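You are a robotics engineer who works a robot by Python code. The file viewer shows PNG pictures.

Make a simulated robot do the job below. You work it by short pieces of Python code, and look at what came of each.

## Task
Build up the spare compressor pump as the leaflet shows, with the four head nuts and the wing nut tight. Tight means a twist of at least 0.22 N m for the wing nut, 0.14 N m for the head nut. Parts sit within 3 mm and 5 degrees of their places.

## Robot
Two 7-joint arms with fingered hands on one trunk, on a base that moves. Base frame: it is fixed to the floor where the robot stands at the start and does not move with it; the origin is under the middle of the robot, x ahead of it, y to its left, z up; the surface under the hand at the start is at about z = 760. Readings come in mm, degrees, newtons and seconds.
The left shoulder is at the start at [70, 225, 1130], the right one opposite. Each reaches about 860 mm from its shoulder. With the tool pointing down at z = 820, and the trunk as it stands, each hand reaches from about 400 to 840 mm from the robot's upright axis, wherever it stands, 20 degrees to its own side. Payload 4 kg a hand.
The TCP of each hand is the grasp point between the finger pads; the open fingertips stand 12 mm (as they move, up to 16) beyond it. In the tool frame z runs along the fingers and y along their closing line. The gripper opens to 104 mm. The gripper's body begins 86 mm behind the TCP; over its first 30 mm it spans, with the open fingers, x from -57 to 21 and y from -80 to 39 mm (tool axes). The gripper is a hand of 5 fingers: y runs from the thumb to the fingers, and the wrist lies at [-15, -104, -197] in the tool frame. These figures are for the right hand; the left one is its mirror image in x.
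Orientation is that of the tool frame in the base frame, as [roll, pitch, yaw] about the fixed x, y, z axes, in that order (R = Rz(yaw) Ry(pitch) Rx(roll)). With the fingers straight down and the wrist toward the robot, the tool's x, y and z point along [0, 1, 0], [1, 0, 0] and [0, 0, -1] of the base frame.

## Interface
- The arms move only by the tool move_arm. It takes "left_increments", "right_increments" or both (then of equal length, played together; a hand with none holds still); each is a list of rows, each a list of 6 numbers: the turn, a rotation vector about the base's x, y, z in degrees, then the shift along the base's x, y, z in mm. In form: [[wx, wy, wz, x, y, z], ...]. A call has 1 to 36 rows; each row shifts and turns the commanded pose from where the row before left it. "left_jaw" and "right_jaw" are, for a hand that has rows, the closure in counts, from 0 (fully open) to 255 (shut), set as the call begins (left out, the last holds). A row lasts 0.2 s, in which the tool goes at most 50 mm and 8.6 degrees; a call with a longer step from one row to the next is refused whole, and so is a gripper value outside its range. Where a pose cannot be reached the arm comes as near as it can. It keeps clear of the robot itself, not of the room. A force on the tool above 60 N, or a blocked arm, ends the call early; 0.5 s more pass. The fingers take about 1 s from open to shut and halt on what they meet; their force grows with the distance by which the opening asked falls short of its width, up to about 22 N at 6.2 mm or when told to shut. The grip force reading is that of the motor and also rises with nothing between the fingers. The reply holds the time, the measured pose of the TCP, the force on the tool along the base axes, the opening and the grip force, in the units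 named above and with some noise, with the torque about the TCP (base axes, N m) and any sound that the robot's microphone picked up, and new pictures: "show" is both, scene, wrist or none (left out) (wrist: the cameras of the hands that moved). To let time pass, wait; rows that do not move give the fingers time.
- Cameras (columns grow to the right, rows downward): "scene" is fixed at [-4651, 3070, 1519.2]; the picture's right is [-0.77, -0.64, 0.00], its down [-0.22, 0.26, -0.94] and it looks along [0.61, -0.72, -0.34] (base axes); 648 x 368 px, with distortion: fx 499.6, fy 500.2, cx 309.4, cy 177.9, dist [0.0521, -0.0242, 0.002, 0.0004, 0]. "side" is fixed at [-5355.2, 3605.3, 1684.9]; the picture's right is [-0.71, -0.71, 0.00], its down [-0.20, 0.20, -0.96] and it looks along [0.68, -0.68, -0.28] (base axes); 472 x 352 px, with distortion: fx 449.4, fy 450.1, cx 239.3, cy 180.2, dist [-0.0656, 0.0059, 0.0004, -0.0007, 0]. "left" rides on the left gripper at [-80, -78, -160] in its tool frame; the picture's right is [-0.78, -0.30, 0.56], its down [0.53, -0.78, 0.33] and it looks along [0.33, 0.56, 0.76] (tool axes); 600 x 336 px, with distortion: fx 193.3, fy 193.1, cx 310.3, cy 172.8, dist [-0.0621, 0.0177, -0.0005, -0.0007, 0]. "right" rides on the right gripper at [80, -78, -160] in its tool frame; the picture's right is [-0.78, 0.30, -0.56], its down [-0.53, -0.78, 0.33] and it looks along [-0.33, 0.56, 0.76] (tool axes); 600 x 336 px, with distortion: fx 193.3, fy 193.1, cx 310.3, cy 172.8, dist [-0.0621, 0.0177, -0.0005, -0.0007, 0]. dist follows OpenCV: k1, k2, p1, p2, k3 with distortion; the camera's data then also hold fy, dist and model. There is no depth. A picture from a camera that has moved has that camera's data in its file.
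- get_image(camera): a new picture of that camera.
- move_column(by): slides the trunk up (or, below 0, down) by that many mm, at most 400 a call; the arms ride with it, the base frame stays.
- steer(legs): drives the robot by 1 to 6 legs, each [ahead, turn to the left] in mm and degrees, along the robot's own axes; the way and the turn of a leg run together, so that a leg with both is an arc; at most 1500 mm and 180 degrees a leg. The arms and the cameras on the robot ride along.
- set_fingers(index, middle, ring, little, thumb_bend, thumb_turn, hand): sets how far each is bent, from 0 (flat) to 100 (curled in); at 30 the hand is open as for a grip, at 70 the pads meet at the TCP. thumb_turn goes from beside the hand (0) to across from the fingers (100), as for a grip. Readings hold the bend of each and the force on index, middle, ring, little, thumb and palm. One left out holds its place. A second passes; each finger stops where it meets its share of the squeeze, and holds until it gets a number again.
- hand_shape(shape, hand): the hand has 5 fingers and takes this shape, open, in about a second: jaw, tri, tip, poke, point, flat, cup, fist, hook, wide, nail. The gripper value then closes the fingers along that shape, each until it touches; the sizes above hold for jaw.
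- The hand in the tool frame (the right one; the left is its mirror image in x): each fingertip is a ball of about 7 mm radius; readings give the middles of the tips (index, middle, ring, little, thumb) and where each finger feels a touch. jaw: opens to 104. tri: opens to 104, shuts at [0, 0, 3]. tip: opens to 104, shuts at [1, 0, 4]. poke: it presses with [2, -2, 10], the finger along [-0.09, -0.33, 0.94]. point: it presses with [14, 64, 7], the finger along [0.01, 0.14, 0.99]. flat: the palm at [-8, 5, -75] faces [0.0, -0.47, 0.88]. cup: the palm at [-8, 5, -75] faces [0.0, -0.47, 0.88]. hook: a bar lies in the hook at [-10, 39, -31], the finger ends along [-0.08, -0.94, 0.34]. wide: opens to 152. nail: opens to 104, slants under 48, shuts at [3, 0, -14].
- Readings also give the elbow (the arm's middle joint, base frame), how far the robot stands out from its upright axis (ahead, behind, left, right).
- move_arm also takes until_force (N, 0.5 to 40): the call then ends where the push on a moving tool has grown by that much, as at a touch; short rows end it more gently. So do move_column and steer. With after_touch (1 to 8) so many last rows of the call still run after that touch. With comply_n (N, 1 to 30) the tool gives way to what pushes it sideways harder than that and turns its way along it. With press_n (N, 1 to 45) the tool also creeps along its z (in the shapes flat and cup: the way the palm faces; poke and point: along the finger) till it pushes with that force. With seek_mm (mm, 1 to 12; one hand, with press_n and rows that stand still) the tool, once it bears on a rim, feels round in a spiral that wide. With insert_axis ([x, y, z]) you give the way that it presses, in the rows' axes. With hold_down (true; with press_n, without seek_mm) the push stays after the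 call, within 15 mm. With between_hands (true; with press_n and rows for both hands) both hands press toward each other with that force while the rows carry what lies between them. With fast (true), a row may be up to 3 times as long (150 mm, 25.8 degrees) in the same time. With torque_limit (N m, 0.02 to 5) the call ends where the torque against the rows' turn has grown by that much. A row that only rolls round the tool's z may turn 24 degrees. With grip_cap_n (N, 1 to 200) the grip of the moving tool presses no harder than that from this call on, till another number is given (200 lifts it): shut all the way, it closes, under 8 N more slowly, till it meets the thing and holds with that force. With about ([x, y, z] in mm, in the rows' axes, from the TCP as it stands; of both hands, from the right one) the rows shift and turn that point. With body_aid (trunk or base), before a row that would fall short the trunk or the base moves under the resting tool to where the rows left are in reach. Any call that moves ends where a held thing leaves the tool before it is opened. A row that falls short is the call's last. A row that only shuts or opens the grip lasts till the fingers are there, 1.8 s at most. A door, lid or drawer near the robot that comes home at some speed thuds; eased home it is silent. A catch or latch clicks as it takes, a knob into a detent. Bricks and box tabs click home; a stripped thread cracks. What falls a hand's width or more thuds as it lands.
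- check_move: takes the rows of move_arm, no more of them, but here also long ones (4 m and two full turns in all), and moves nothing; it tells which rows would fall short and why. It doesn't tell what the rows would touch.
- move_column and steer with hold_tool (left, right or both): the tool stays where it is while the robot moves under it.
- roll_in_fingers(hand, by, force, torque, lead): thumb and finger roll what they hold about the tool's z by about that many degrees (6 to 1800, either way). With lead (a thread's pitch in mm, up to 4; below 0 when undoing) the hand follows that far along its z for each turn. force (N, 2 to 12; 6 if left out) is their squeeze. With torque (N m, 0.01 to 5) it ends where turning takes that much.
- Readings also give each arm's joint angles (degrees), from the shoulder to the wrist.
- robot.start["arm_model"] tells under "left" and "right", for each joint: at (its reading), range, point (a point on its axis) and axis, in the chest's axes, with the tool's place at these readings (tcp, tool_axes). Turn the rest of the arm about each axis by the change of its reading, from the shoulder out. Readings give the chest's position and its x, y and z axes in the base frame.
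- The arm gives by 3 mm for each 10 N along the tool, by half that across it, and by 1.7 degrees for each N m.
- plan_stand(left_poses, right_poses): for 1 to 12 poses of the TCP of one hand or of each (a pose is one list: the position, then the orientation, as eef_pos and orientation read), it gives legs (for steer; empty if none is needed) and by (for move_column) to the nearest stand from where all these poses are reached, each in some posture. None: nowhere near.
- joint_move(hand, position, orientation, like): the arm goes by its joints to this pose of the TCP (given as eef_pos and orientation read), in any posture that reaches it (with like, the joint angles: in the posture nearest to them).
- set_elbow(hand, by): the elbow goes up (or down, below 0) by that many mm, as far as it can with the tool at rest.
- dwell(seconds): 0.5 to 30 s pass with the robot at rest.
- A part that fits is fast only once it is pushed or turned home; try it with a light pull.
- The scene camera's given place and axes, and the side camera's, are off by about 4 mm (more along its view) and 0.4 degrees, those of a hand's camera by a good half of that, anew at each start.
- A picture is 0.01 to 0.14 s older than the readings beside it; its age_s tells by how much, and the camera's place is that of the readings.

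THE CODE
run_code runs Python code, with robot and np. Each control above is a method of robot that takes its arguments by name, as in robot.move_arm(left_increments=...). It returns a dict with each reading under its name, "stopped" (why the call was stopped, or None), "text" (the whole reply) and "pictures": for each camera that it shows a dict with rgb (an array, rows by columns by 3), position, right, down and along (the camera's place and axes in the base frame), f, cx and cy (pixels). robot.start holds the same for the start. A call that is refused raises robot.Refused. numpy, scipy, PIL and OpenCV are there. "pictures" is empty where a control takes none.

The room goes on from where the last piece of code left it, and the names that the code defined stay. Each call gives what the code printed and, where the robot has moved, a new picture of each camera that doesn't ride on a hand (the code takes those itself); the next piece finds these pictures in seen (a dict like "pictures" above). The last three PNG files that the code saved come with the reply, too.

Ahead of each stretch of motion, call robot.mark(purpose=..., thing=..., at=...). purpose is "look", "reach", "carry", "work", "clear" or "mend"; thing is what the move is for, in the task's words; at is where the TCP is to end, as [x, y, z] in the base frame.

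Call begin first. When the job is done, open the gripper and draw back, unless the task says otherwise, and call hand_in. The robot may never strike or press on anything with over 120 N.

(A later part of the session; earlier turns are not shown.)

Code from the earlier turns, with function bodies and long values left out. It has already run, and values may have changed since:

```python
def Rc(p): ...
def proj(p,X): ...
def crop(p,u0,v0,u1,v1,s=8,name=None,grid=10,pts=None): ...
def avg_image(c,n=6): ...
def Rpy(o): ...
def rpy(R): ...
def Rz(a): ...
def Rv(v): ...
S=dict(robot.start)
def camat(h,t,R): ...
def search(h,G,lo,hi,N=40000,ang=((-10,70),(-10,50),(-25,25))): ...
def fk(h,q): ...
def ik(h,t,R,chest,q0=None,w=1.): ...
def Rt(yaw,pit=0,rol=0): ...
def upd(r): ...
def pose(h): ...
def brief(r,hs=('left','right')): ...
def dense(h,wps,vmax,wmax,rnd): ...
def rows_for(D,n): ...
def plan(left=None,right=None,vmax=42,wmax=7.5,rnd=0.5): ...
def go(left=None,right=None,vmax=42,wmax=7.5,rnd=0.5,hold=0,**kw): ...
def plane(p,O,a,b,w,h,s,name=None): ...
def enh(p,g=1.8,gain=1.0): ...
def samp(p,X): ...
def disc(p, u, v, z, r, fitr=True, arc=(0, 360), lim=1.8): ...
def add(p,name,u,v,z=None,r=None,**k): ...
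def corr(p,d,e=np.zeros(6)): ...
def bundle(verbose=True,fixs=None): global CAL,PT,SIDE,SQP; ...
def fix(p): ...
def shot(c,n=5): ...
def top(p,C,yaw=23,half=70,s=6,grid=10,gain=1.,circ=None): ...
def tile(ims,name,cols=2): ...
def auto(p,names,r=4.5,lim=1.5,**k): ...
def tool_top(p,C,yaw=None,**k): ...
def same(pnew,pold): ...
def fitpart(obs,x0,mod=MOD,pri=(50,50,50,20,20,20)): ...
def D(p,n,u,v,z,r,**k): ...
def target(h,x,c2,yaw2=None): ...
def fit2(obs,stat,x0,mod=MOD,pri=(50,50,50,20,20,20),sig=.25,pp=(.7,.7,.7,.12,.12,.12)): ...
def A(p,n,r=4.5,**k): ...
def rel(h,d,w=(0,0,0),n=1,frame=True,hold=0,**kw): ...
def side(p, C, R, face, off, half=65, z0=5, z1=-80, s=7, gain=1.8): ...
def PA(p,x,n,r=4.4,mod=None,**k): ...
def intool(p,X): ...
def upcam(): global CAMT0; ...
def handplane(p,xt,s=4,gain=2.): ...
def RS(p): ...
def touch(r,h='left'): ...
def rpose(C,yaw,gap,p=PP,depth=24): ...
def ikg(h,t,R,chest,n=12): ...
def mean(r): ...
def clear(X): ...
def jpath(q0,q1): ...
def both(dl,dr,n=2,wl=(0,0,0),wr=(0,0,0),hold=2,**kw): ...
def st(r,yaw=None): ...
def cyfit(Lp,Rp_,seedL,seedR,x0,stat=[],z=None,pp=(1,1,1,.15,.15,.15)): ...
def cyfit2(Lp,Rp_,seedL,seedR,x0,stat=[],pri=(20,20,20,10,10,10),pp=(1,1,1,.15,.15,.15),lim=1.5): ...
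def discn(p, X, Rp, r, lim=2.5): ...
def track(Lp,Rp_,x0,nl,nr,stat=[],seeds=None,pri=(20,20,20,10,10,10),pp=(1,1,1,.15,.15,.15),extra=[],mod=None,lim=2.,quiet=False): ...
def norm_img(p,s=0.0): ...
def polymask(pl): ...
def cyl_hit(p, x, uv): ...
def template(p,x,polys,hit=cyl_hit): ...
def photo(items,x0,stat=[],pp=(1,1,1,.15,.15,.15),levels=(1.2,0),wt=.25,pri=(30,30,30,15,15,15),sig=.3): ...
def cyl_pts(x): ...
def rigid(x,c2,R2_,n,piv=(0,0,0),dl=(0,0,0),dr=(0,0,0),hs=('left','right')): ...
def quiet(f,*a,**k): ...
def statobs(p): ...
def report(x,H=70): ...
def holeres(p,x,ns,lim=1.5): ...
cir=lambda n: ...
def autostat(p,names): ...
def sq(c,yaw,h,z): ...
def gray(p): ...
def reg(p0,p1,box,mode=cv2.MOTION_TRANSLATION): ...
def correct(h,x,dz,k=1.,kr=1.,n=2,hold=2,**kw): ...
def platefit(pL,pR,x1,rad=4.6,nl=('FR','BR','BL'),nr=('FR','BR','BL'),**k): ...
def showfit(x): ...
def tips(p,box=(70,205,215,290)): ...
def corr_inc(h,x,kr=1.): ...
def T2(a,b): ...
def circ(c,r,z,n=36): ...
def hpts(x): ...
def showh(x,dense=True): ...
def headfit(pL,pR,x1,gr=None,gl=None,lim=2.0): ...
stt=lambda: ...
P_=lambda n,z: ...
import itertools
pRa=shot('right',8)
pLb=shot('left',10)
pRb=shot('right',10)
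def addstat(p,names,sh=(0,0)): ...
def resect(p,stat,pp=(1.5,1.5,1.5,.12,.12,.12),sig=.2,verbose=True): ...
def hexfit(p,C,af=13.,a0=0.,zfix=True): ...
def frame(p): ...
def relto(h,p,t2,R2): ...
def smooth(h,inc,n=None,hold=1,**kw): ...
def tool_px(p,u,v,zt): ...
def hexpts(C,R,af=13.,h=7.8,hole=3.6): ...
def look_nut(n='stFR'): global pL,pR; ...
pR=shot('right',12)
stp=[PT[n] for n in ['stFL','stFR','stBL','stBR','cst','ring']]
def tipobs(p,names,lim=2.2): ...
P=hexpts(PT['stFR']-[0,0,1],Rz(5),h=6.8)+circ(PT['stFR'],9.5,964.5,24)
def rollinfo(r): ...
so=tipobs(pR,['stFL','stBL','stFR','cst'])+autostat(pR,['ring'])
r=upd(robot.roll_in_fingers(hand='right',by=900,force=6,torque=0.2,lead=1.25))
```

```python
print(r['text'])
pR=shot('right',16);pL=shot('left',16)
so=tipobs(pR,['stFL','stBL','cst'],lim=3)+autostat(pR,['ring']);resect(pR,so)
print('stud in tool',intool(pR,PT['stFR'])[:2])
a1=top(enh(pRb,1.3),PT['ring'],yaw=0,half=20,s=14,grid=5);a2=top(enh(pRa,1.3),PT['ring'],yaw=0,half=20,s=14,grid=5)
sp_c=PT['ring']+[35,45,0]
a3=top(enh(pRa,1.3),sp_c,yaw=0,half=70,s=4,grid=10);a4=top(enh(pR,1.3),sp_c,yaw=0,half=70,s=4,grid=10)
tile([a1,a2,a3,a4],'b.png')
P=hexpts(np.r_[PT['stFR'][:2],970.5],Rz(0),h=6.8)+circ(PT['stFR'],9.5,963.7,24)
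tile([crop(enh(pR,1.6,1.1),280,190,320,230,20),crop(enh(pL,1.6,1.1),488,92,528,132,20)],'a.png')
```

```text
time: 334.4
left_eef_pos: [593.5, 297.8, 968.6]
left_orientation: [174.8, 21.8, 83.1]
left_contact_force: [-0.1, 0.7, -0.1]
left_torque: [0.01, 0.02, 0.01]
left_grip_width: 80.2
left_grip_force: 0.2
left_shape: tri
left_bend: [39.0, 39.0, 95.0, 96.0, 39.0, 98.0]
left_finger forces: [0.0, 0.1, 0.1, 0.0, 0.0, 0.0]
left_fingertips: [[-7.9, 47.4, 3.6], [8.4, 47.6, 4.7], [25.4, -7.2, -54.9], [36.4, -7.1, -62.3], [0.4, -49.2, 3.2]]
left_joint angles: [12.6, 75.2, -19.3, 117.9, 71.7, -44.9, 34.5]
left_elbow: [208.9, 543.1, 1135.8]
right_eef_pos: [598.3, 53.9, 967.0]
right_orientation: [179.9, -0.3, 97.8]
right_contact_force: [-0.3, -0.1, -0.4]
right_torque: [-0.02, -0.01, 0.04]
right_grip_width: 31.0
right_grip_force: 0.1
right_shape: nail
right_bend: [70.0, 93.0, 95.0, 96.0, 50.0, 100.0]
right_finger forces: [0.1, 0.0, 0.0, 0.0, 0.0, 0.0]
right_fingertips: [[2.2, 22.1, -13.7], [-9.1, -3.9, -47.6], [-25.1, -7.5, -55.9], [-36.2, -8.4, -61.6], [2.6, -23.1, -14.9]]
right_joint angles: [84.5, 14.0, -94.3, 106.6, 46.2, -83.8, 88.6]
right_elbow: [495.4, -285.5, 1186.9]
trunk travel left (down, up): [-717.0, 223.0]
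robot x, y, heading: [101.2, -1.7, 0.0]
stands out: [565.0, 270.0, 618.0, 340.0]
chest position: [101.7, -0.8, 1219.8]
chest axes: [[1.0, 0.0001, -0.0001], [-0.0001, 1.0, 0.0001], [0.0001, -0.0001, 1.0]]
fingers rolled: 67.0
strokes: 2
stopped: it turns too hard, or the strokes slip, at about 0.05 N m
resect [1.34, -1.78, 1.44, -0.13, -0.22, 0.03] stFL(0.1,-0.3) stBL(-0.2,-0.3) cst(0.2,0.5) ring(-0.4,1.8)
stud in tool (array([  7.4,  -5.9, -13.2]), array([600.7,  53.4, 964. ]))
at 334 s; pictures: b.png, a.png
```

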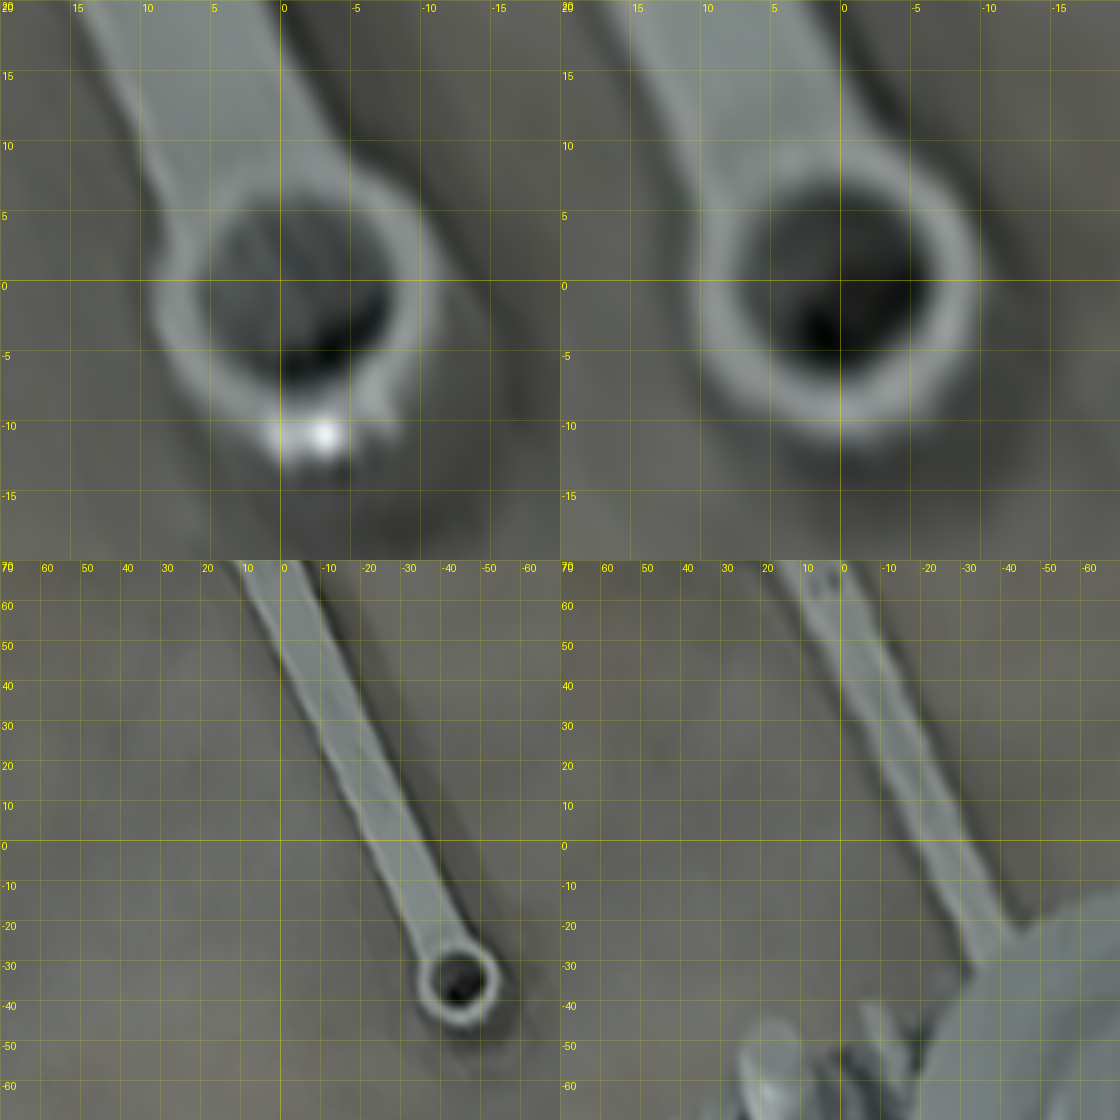

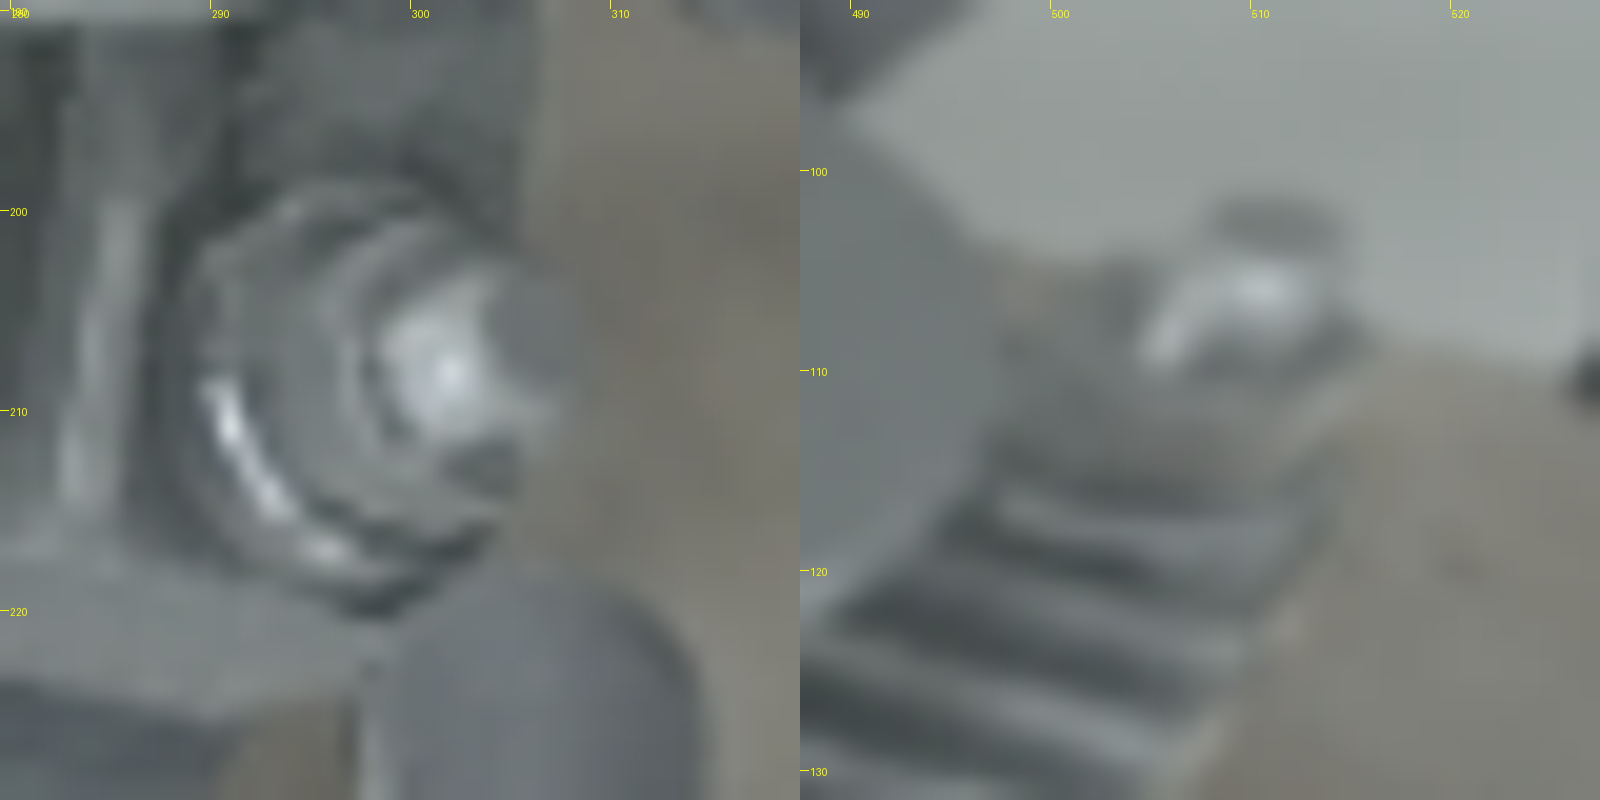

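```python
so=tipobs(pR,['stFL','stBL','cst'],lim=3)+[(pR,'stFR',306.2,205.6)];print([(s[1],round(s[2],1),round(s[3],1)) for s in so]);resect(pR,so)
print('stud in tool',intool(pR,PT['stFR'])[:2])
cc,M,fT=reg(pLb,pL,(400,118,500,200))
sL=[(pL,n,*fT(*q)) for n,q in dict(stFL=(485.9,142.2),stBL=(419,119.6),stFR=(511.2,102.9),stBR=(446.5,89.3)).items()]+[A(pL,'ring',5.7,fitr=False)]
resect(pL,sL)
stp=[PT[n] for n in ['stFL','stFR','stBL','stBR','cst']]
bz=963.7
B=sum([circ(PT[n],9.5,bz,24) for n in ['stFR','stFL','stBL']],[])
crop(enh(pR,1.3),205,120,320,240,9,'b.png',pts=stp+B)
C=np.r_[PT['stFR'][:2],970.8]
print(hexfit(pR,C),hexfit(pL,C))
tile([top(enh(pR,1.6,1.1),C,yaw=0,half=14,s=25,grid=0,circ=[(0,0,7.5),(0,0,4)]),top(enh(pL,1.6,1.1),C,yaw=0,half=14,s=25,grid=0,circ=[(0,0,7.5),(0,0,4)])],'a.png')
```

```text
[('stFL', np.float64(234.6), np.float64(187.0)), ('stBL', np.float64(253.0), np.float64(121.8)), ('cst', np.float64(309.5), np.float64(136.9)), ('stFR', 306.2, 205.6)]
resect [0.9, -1.09, 1.08, 0.05, -0.07, 0.17] stFL(0.3,-0.5) stBL(-0.3,-0.2) cst(0.2,0.3) stFR(-0.3,0.3)
stud in tool (array([  7.4,  -5.6, -13.1]), array([600.5,  53.4, 964.2]))
ring 363.31 141.01 5.7
resect [0.59, -0.56, 0.64, 0.03, -0.13, -0.04] stFL(0.3,0.0) stBL(0.2,-0.0) stFR(-0.2,0.5) stBR(-0.7,-0.8) ring(0.0,-0.1)
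[-0.3  0.4 10.  13.1] [ 0.1 -0.2  7.4 12.6]
at 334 s; pictures: b.png, a.png
```

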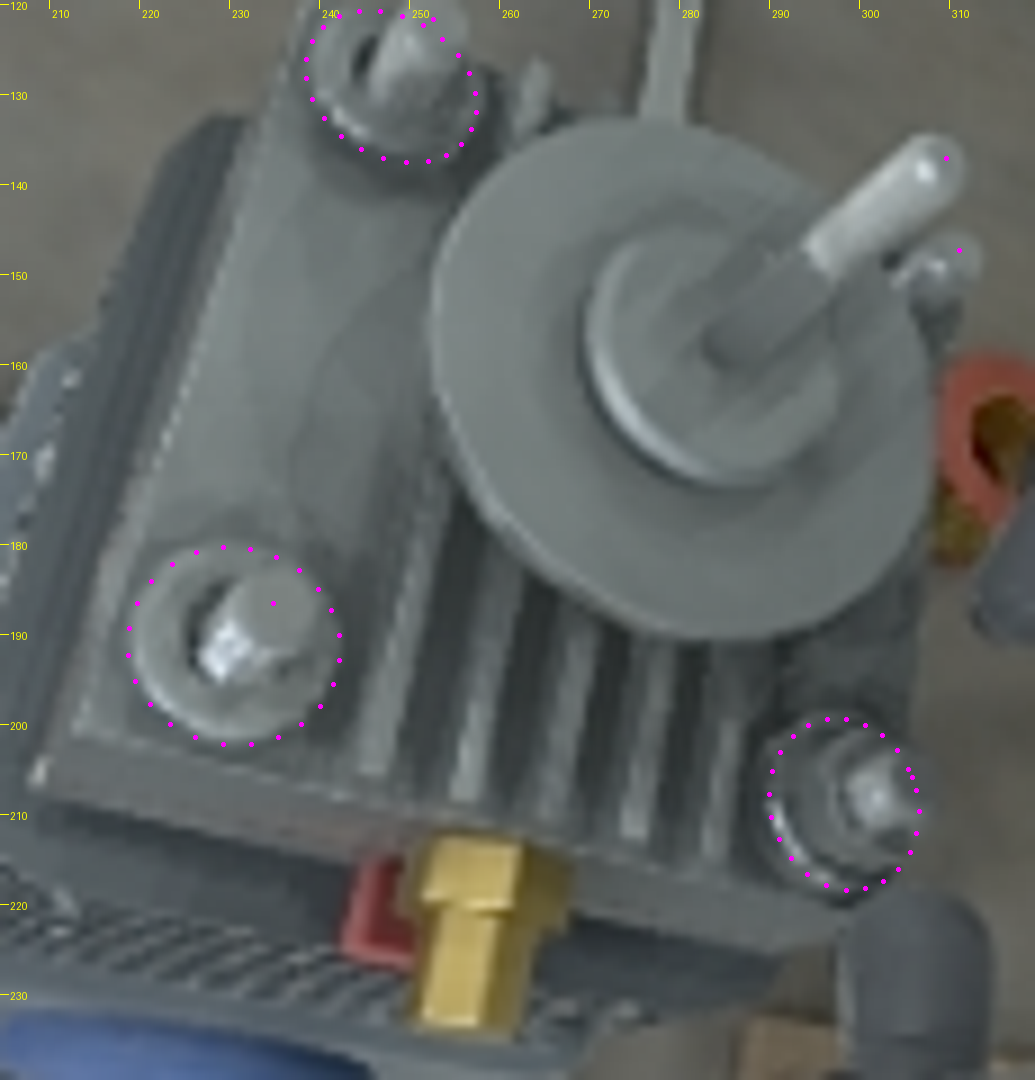

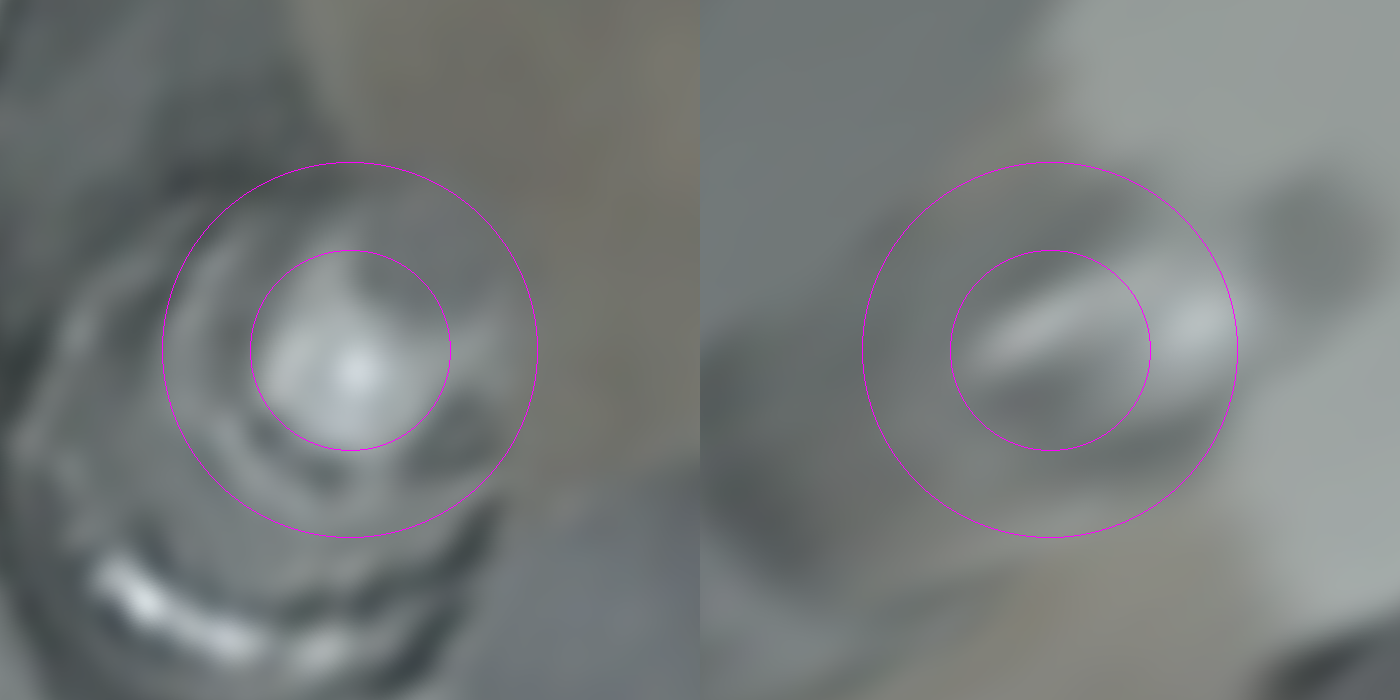

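```python
s_t=intool(pR,PT['stFR'])[0];t,R=pose('right')
d=R@(s_t-np.array([2.8,-1.0,-19.7]))
robot.mark(purpose="work",thing="head nut",at=[float(v) for v in t+d])
rows=[np.r_[0,0,0,d[:2]*.6,d[2]*.15],np.r_[0,0,0,d[:2]*.4,d[2]*.35],np.r_[0,0,0,0,0,d[2]*.35],np.r_[0,0,0,0,0,d[2]*.15],np.zeros(6)]
r=upd(robot.move_arm(right_increments=[a.round(3).tolist() for a in rows],right_jaw=205,until_force=3));brief(r,['right']);print(r['right_fingertips'],touch(r,'right'))
pR=shot('right',10)
so=tipobs(pR,['stFL','stBL','cst','stFR'],lim=3);resect(pR,so);print('stud in tool',intool(pR,PT['stFR'])[:2])
look_nut()
```

```text
t 335.6 stopped None
  right [593.7, 58.3, 959.9] [179.9, -0.3, 97.7] F [0.0, 0.5, 0.6] T [0.01, -0.01, 0.01] w 21.3 g 0.1 ff [0.0, 0.0, 0.0, 0.0, 0.0, 0.0]
[[3.4, 18.9, -14.1], [-9.1, -3.9, -47.6], [-25.8, -6.9, -54.5], [-36.2, -8.4, -61.6], [2.3, -18.8, -14.9]] []
resect [1.54, 0.81, 1.28, 0.05, -0.06, 0.01] stFL(-0.1,0.0) stBL(-0.2,0.1) cst(0.8,0.2) stFR(-0.1,-1.5)
stud in tool (array([  2.5,  -0.3, -19.8]), array([594.6,  57.6, 957.5]))
at 336 s; pictures: scene, side, a.png
```

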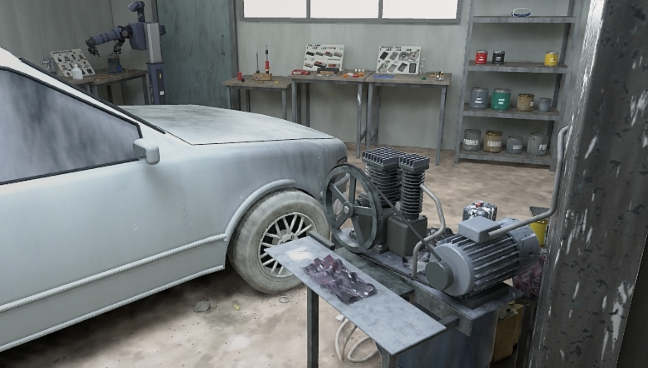

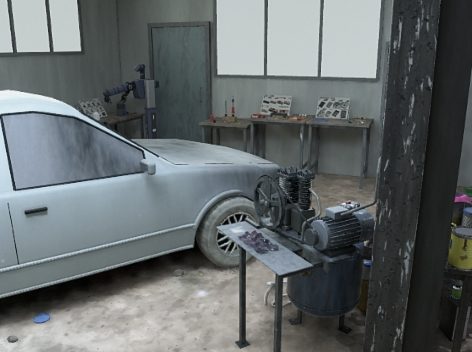

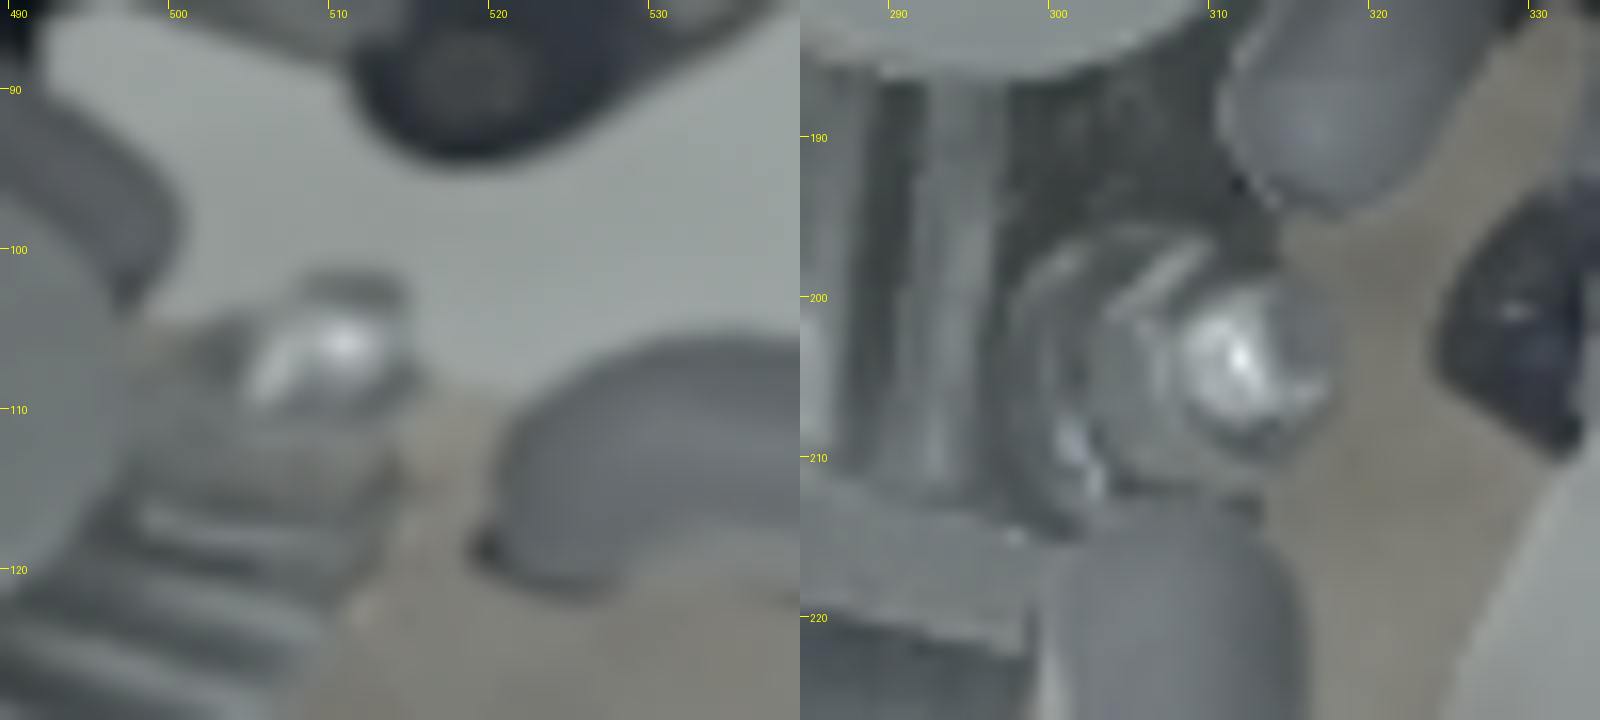

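```python
def tq(r,h='right'):
    print('   F',r.get(h+'_mean force'),'T',r[h+'_torque'],[l for l in r['text'].split('\n') if 'torque' in l and 'mean' in l or 'sound' in l],'tips',r[h+'_fingertips'][0],r[h+'_fingertips'][4],touch(r,h))
r=upd(robot.move_arm(right_increments=[[0]*6]*3,right_jaw=255,grip_cap_n=200));brief(r,['right']);tq(r)
look_nut()
```

```text
t 337.5 stopped None
  right [593.8, 56.8, 959.3] [179.9, -0.3, 97.7] F [2.7, -0.6, 1.6] T [0.02, 0.01, -0.01] w 9.8 g 12.6 ff [9.9, 0.0, 0.0, 0.0, 7.9, 0.0]
   F [1.31, -0.01, 0.54] T [0.02, 0.01, -0.01] [] tips [4.2, 11.9, -13.6] [2.8, -12.0, -15.9] ['right_touch: [[-0.6, 6.6, -7.9], -, -, -, [3.8, -6.5, -10.2]]']
at 338 s; pictures: scene, side, a.png
```

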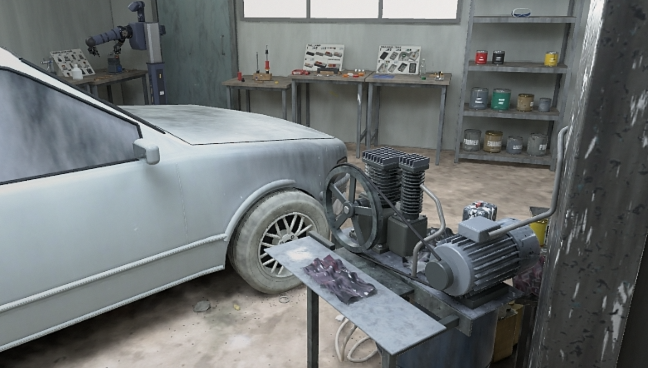

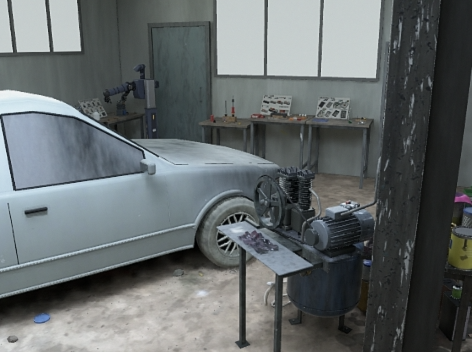

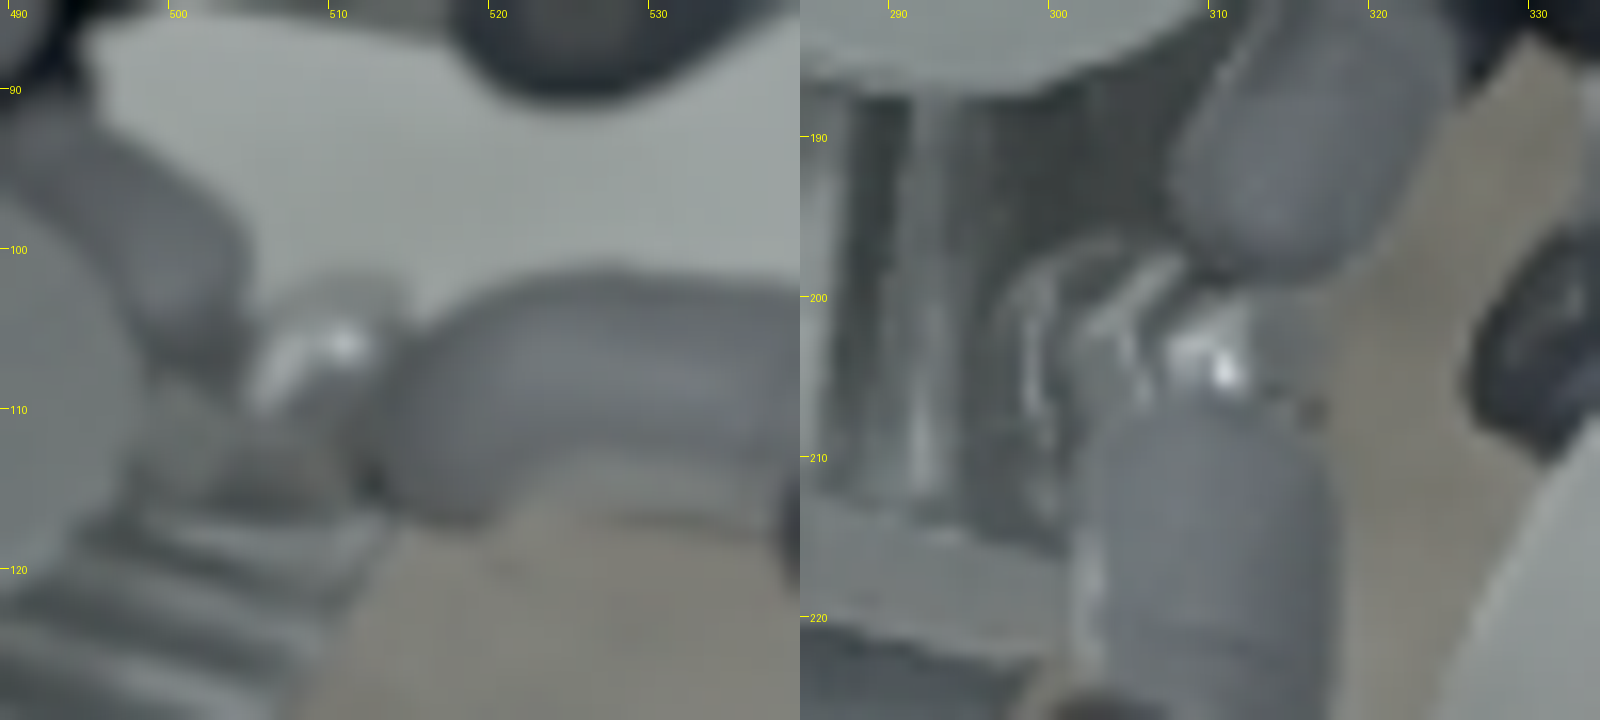

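```python
t,R=pose('right');ab=(R@np.array([2.5,-0.3,-11])).round(2).tolist()
r=upd(robot.move_arm(right_increments=[[0,0,-3,0,0,0]]*5+[[0]*6]*3,about=ab,torque_limit=0.19));brief(r,['right']);tq(r)
look_nut()
```

```text
t 340.2 stopped None
  right [595.1, 58.1, 961.0] [179.9, -0.7, 82.9] F [3.3, 3.5, -0.4] T [0.01, 0.01, 0.13] w 7.4 g 22.2 ff [20.7, 0.1, 0.0, 0.0, 17.3, 0.1]
   F [3.59, 2.79, 0.35] T [0.01, 0.01, 0.13] [] tips [3.6, 11.4, -12.2] [0.7, -13.2, -15.7] ['right_touch: [[-0.6, 6.6, -6.8], -, -, -, [3.2, -7.6, -9.5]]']
at 340 s; pictures: scene, side, a.png
```

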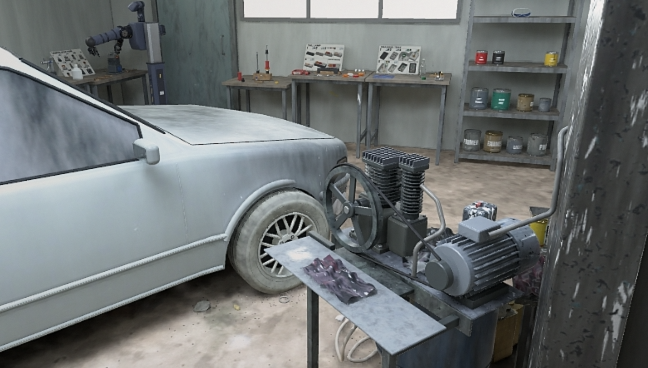

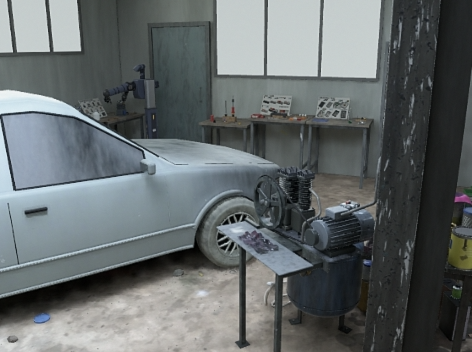

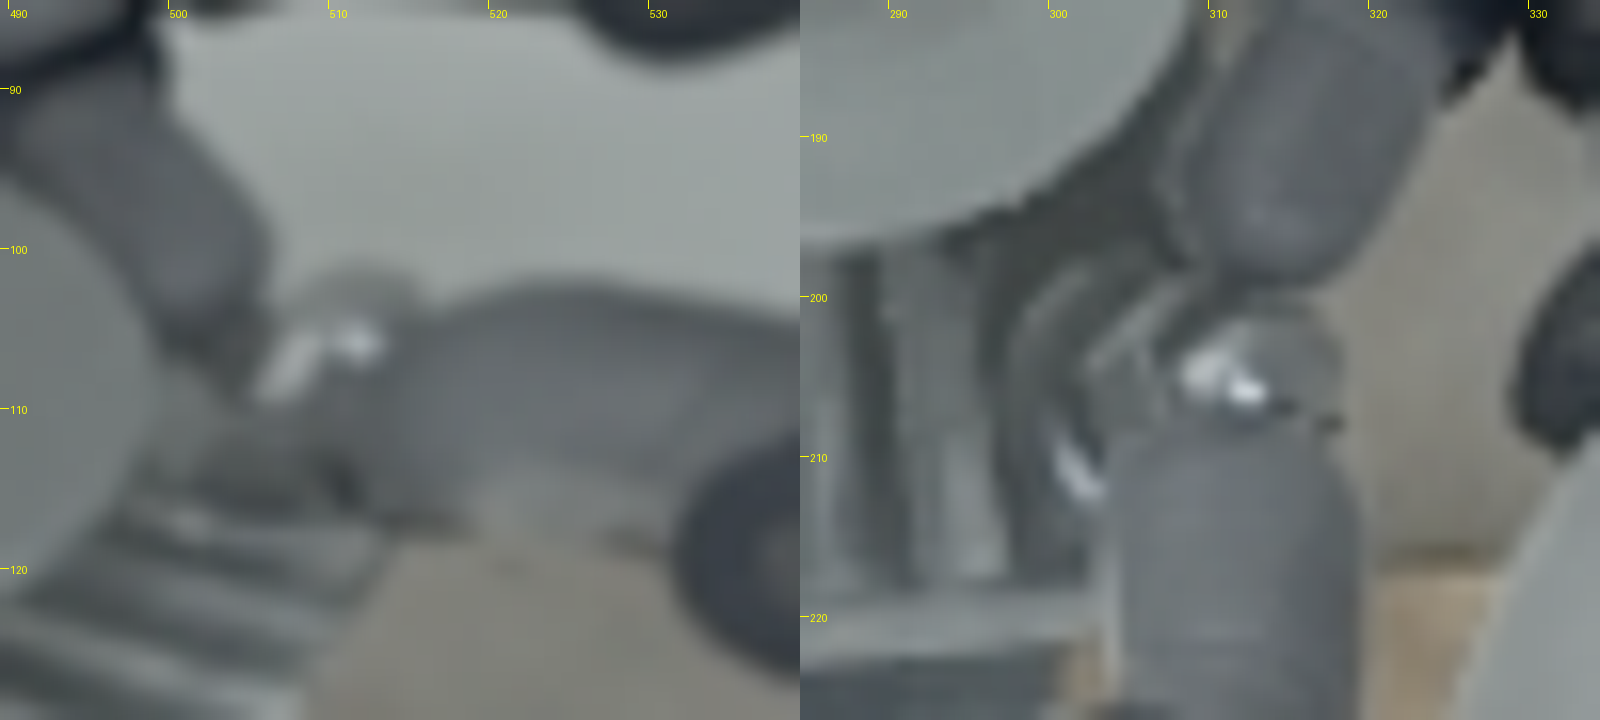

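```python
t,R=pose('right');ab=(R@np.array([2.0,-0.5,-11])).round(2).tolist()
r=upd(robot.move_arm(right_increments=[[0,0,-2.5,0.2,0.15,0]]*4+[[0]*6]*3,about=ab,torque_limit=0.09));brief(r,['right']);tq(r)
look_nut()
```

```text
t 342.1 stopped None
  right [594.3, 57.2, 960.4] [-179.8, -0.4, 72.9] F [2.1, 0.6, 1.7] T [0.01, 0.03, 0.15] w 8.0 g 22.3 ff [20.6, 0.0, 0.1, 0.1, 19.5, 0.0]
   F [2.68, 0.59, 2.2] T [0.01, 0.03, 0.15] [] tips [4.5, 12.5, -13.1] [2.2, -11.2, -16.2] ['right_touch: [[0.5, 7.4, -6.8], -, -, -, [2.6, -6.9, -8.6]]']
at 342 s; pictures: scene, side, a.png
```

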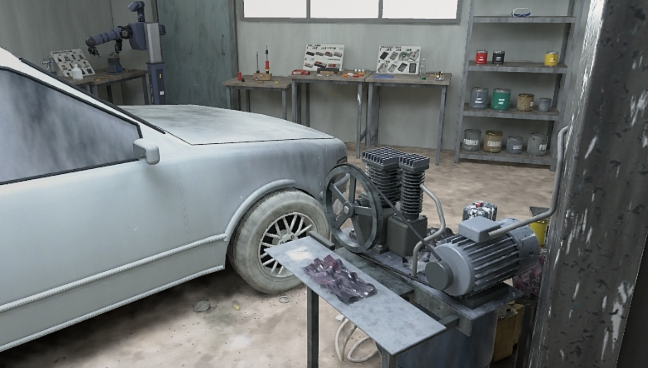

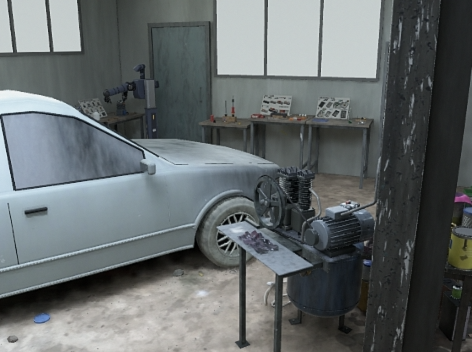

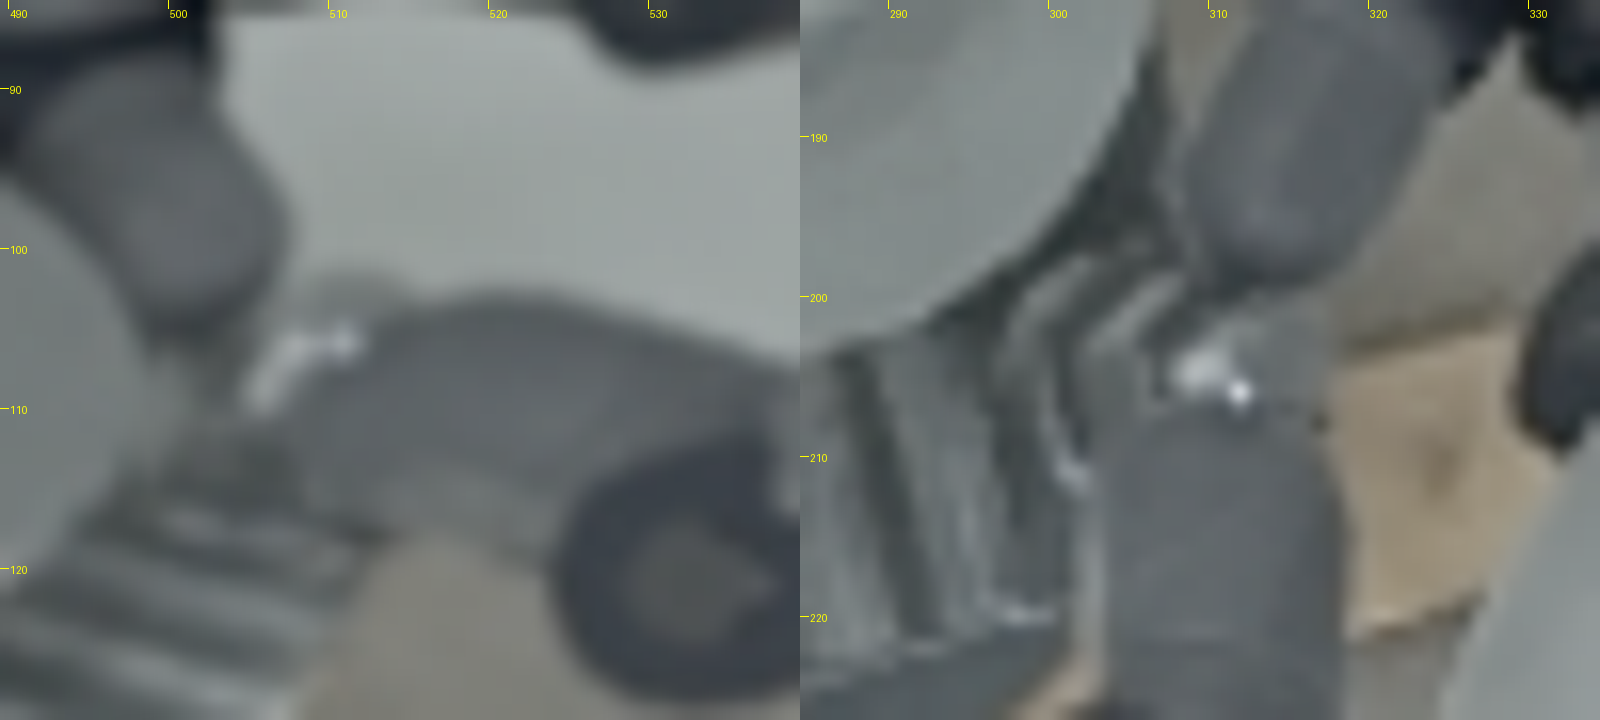

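```python
def tmean(h,nut_t,n=4):
    T=[];F=[]
    for i in range(n):
        r=upd(robot.dwell(seconds=0.5));T.append(r[h+'_torque']);F.append(r[h+'_mean force'])
    T=np.array(T);F=np.array(F).mean(0);R=pose(h)[1];rr=R@np.array(nut_t)/1000
    tn=T[:,2]-np.cross(rr,F)[2]
    print('torque on nut',tn.round(3).tolist(),'mean %.3f'%tn.mean(),'F',F.round(1).tolist());return tn.mean()
t,R=pose('right');ab=(R@np.array([2.0,-0.5,-11])).round(2).tolist()
r=upd(robot.move_arm(right_increments=[[0,0,-2.5,0.15,0.0,0.15]]*4+[[0]*6]*1,about=ab,torque_limit=0.09));brief(r,['right']);tq(r)
tmean('right',[2,-.5,-11]);print(touch(S,'right'))
look_nut()
```

```text
t 343.7 stopped None
  right [594.0, 58.6, 960.8] [-179.9, -0.5, 63.0] F [3.2, 1.5, 2.2] T [-0.03, 0.06, 0.17] w 7.6 g 21.6 ff [23.1, 0.0, 0.0, 0.0, 19.8, 0.1]
   F None T [-0.03, 0.06, 0.17] [] tips [4.5, 12.5, -13.1] [2.8, -12.6, -14.8] ['right_touch: [[-0.3, 6.2, -7.7], -, -, -, [1.9, -6.6, -7.9]]']
torque on nut [0.217, 0.197, 0.187, 0.187] mean 0.197 F [4.4, 2.4, 1.0]
['right_touch: [[0.0, 7.3, -6.4], -, -, -, [2.3, -7.1, -8.0]]']
at 346 s; pictures: scene, side, a.png
```

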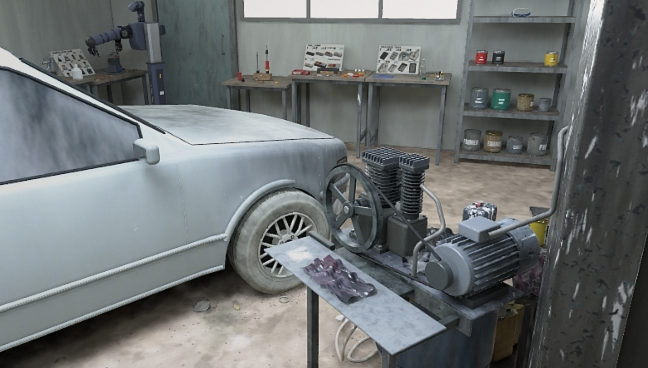

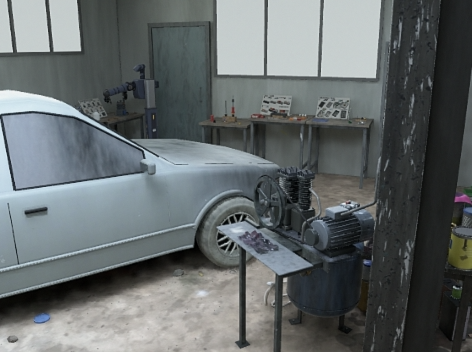

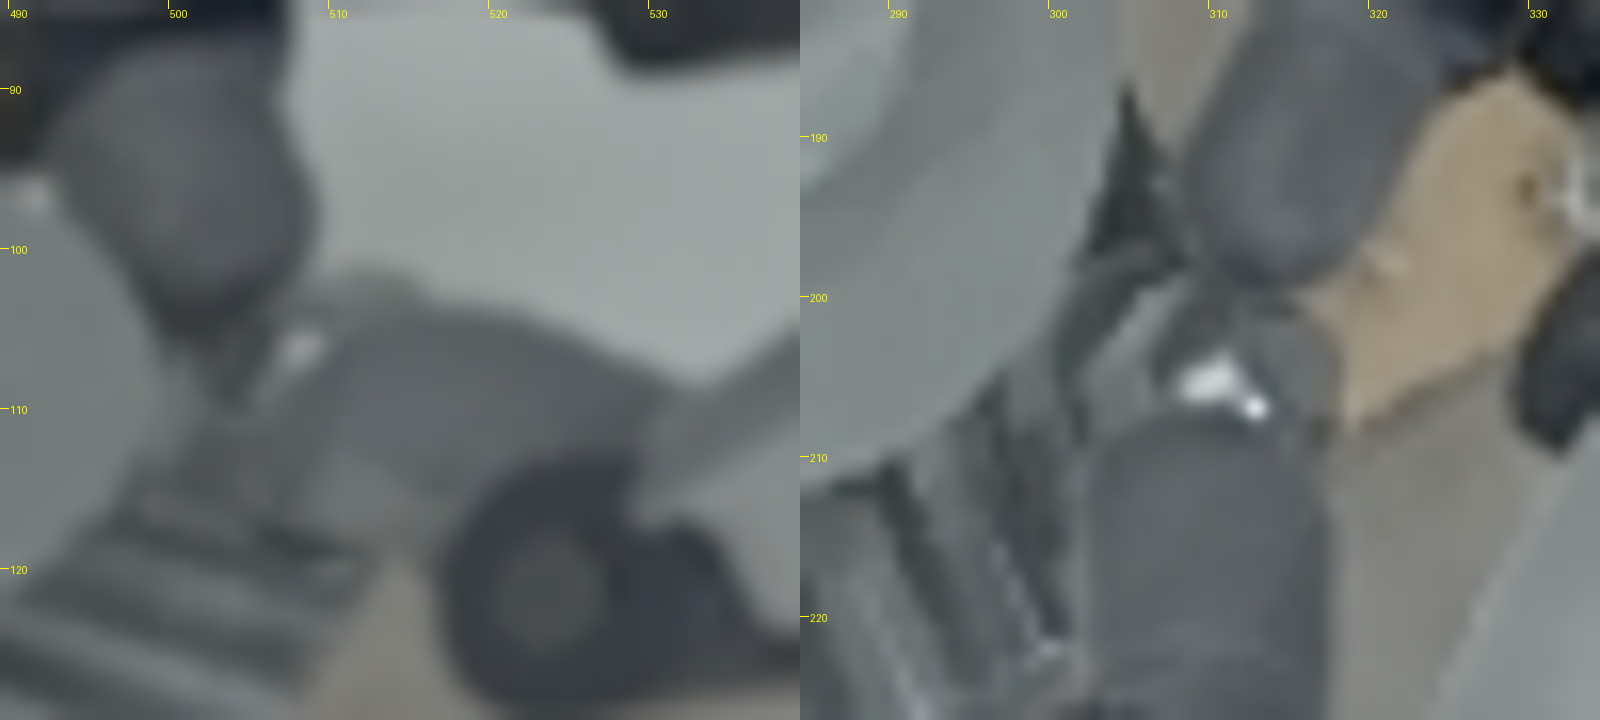

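```python
ch=np.array(S['chest position']);best=[]
for x_,y_,z_,yw,pt,rl in itertools.product((820,860),(-120,-80),(990,1020),(55,70,85),(15,30),(0,16)):
    t_=np.array([x_,y_,z_],float);R_=Rt(yw,pt,rl)
    cam=camat('right',t_,R_);uv=np.array([proj(cam,PT[n]) for n in ['stFL','stFR','stBL','stBR','cst']])
    if uv[:,0].min()<40 or uv[:,0].max()>260 or uv[:,1].min()<40 or uv[:,1].max()>310: continue
    if cam['position'][0]<730: continue
    q,e,m,elb=ik('right',t_,R_,ch,S['right_joint angles'])
    best.append((round(m),x_,y_,z_,yw,pt,rl,cam['position'].round(0).tolist(),round(np.linalg.norm(cam['position']-PT['stBL'])),uv[2].round(0).tolist(),q.round(0).tolist(),elb.round(0).tolist()))
best.sort(reverse=True)
for b in best[:12]: print(b)
for nm,h,t_,yw in [('n4','left',P_('nut4',762),-2.5),('n1','left',P_('nut1',762),50),('BL','left',P_('stBL',960),10),('BL','left',P_('stBL',960),-30),('FL','left',P_('stFL',960),73),('FL','left',P_('stFL',960),38),('n2','right',P_('nut2',762),115),('n2','right',P_('nut2',762),100),('BR','right',P_('stBR',960),73)]:
    q,e,m,elb=ik(h,t_,Rt(yw),ch,S[h+'_joint angles']);print(nm,yw,q.round(0),round(e,1),round(m),elb.round(0))
```

```text
(5, 860, -80, 1020, 85, 30, 16, [811.0, -232.0, 1132.0], 448, [194.0, 108.0], [84.0, 7.0, -98.0, 7.0, -14.0, 85.0, 93.0], [499.0, -246.0, 1181.0])
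(5, 860, -80, 1020, 85, 15, 16, [814.0, -197.0, 1169.0], 435, [201.0, 80.0], [89.0, 4.0, -128.0, 7.0, 1.0, 84.0, 98.0], [501.0, -231.0, 1200.0])
(5, 860, -80, 1020, 70, 30, 16, [774.0, -214.0, 1132.0], 418, [141.0, 102.0], [83.0, 8.0, -92.0, 7.0, -19.0, 76.0, 99.0], [498.0, -249.0, 1176.0])
(5, 860, -80, 1020, 70, 15, 16, [785.0, -182.0, 1169.0], 411, [145.0, 79.0], [87.0, 5.0, -109.0, 7.0, -16.0, 76.0, 108.0], [501.0, -234.0, 1197.0])
(5, 860, -80, 990, 85, 30, 16, [811.0, -232.0, 1102.0], 438, [197.0, 93.0], [81.0, 7.0, -94.0, 7.0, -19.0, 84.0, 91.0], [497.0, -246.0, 1168.0])
(5, 860, -80, 990, 70, 30, 16, [774.0, -214.0, 1102.0], 408, [141.0, 83.0], [80.0, 7.0, -94.0, 7.0, -16.0, 75.0, 96.0], [496.0, -248.0, 1162.0])
(5, 860, -120, 1020, 85, 30, 16, [811.0, -272.0, 1132.0], 482, [205.0, 104.0], [84.0, 10.0, -101.0, 7.0, -12.0, 88.0, 92.0], [497.0, -265.0, 1181.0])
(5, 860, -120, 1020, 85, 15, 16, [814.0, -237.0, 1169.0], 467, [212.0, 73.0], [89.0, 7.0, -128.0, 7.0, 1.0, 86.0, 96.0], [500.0, -249.0, 1201.0])
(5, 860, -120, 1020, 70, 30, 16, [774.0, -254.0, 1132.0], 453, [152.0, 96.0], [83.0, 11.0, -99.0, 7.0, -12.0, 79.0, 97.0], [496.0, -268.0, 1177.0])
(5, 860, -120, 990, 85, 30, 16, [811.0, -272.0, 1102.0], 473, [207.0, 91.0], [82.0, 10.0, -102.0, 7.0, -11.0, 86.0, 90.0], [495.0, -264.0, 1168.0])
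(5, 860, -120, 990, 70, 30, 16, [774.0, -254.0, 1102.0], 444, [153.0, 79.0], [80.0, 11.0, -97.0, 7.0, -13.0, 77.0, 95.0], [494.0, -267.0, 1163.0])
(5, 820, -80, 1020, 85, 30, 16, [771.0, -232.0, 1132.0], 433, [214.0, 116.0], [83.0, 7.0, -100.0, 7.0, -13.0, 89.0, 93.0], [498.0, -247.0, 1178.0])
n4 -2.5 [ 49. -12. -77.  53.  11. -66.  71.] 0.0 11 [ 416.  137. 1016.]
n1 50 [  33.  -12.  -54.   64.  -17. -101.   99.] 0.0 11 [356. 138. 960.]
BL 10 [ 80.  43. -91. 117.  44. -84.  88.] 0.0 27 [ 422.  436. 1178.]
BL -30 [ 59.  49. -63. 115.  54. -68.  31.] 0.0 29 [ 371.  464. 1109.]
FL 73 [ 107.   15. -121.  108.   87.  -96.  161.] 0.0 11 [ 483.  295. 1305.]
FL 38 [  98.   28. -111.  121.   60.  -97.  133.] 0.0 18 [ 470.  363. 1254.]
n2 115 [  69.   21. -103.   56.  -53.   60.   83.] 0.0 44 [ 465. -323. 1105.]
n2 100 [  68.   26. -100.   65.  121.  -49.  -81.] 0.0 43 [ 452. -354. 1101.]
BR 73 [ 81.  15. -88.  80.  87. -52. -10.] 0.0 38 [ 491. -292. 1170.]
at 346 s; pictures: none, as the robot has not moved
```

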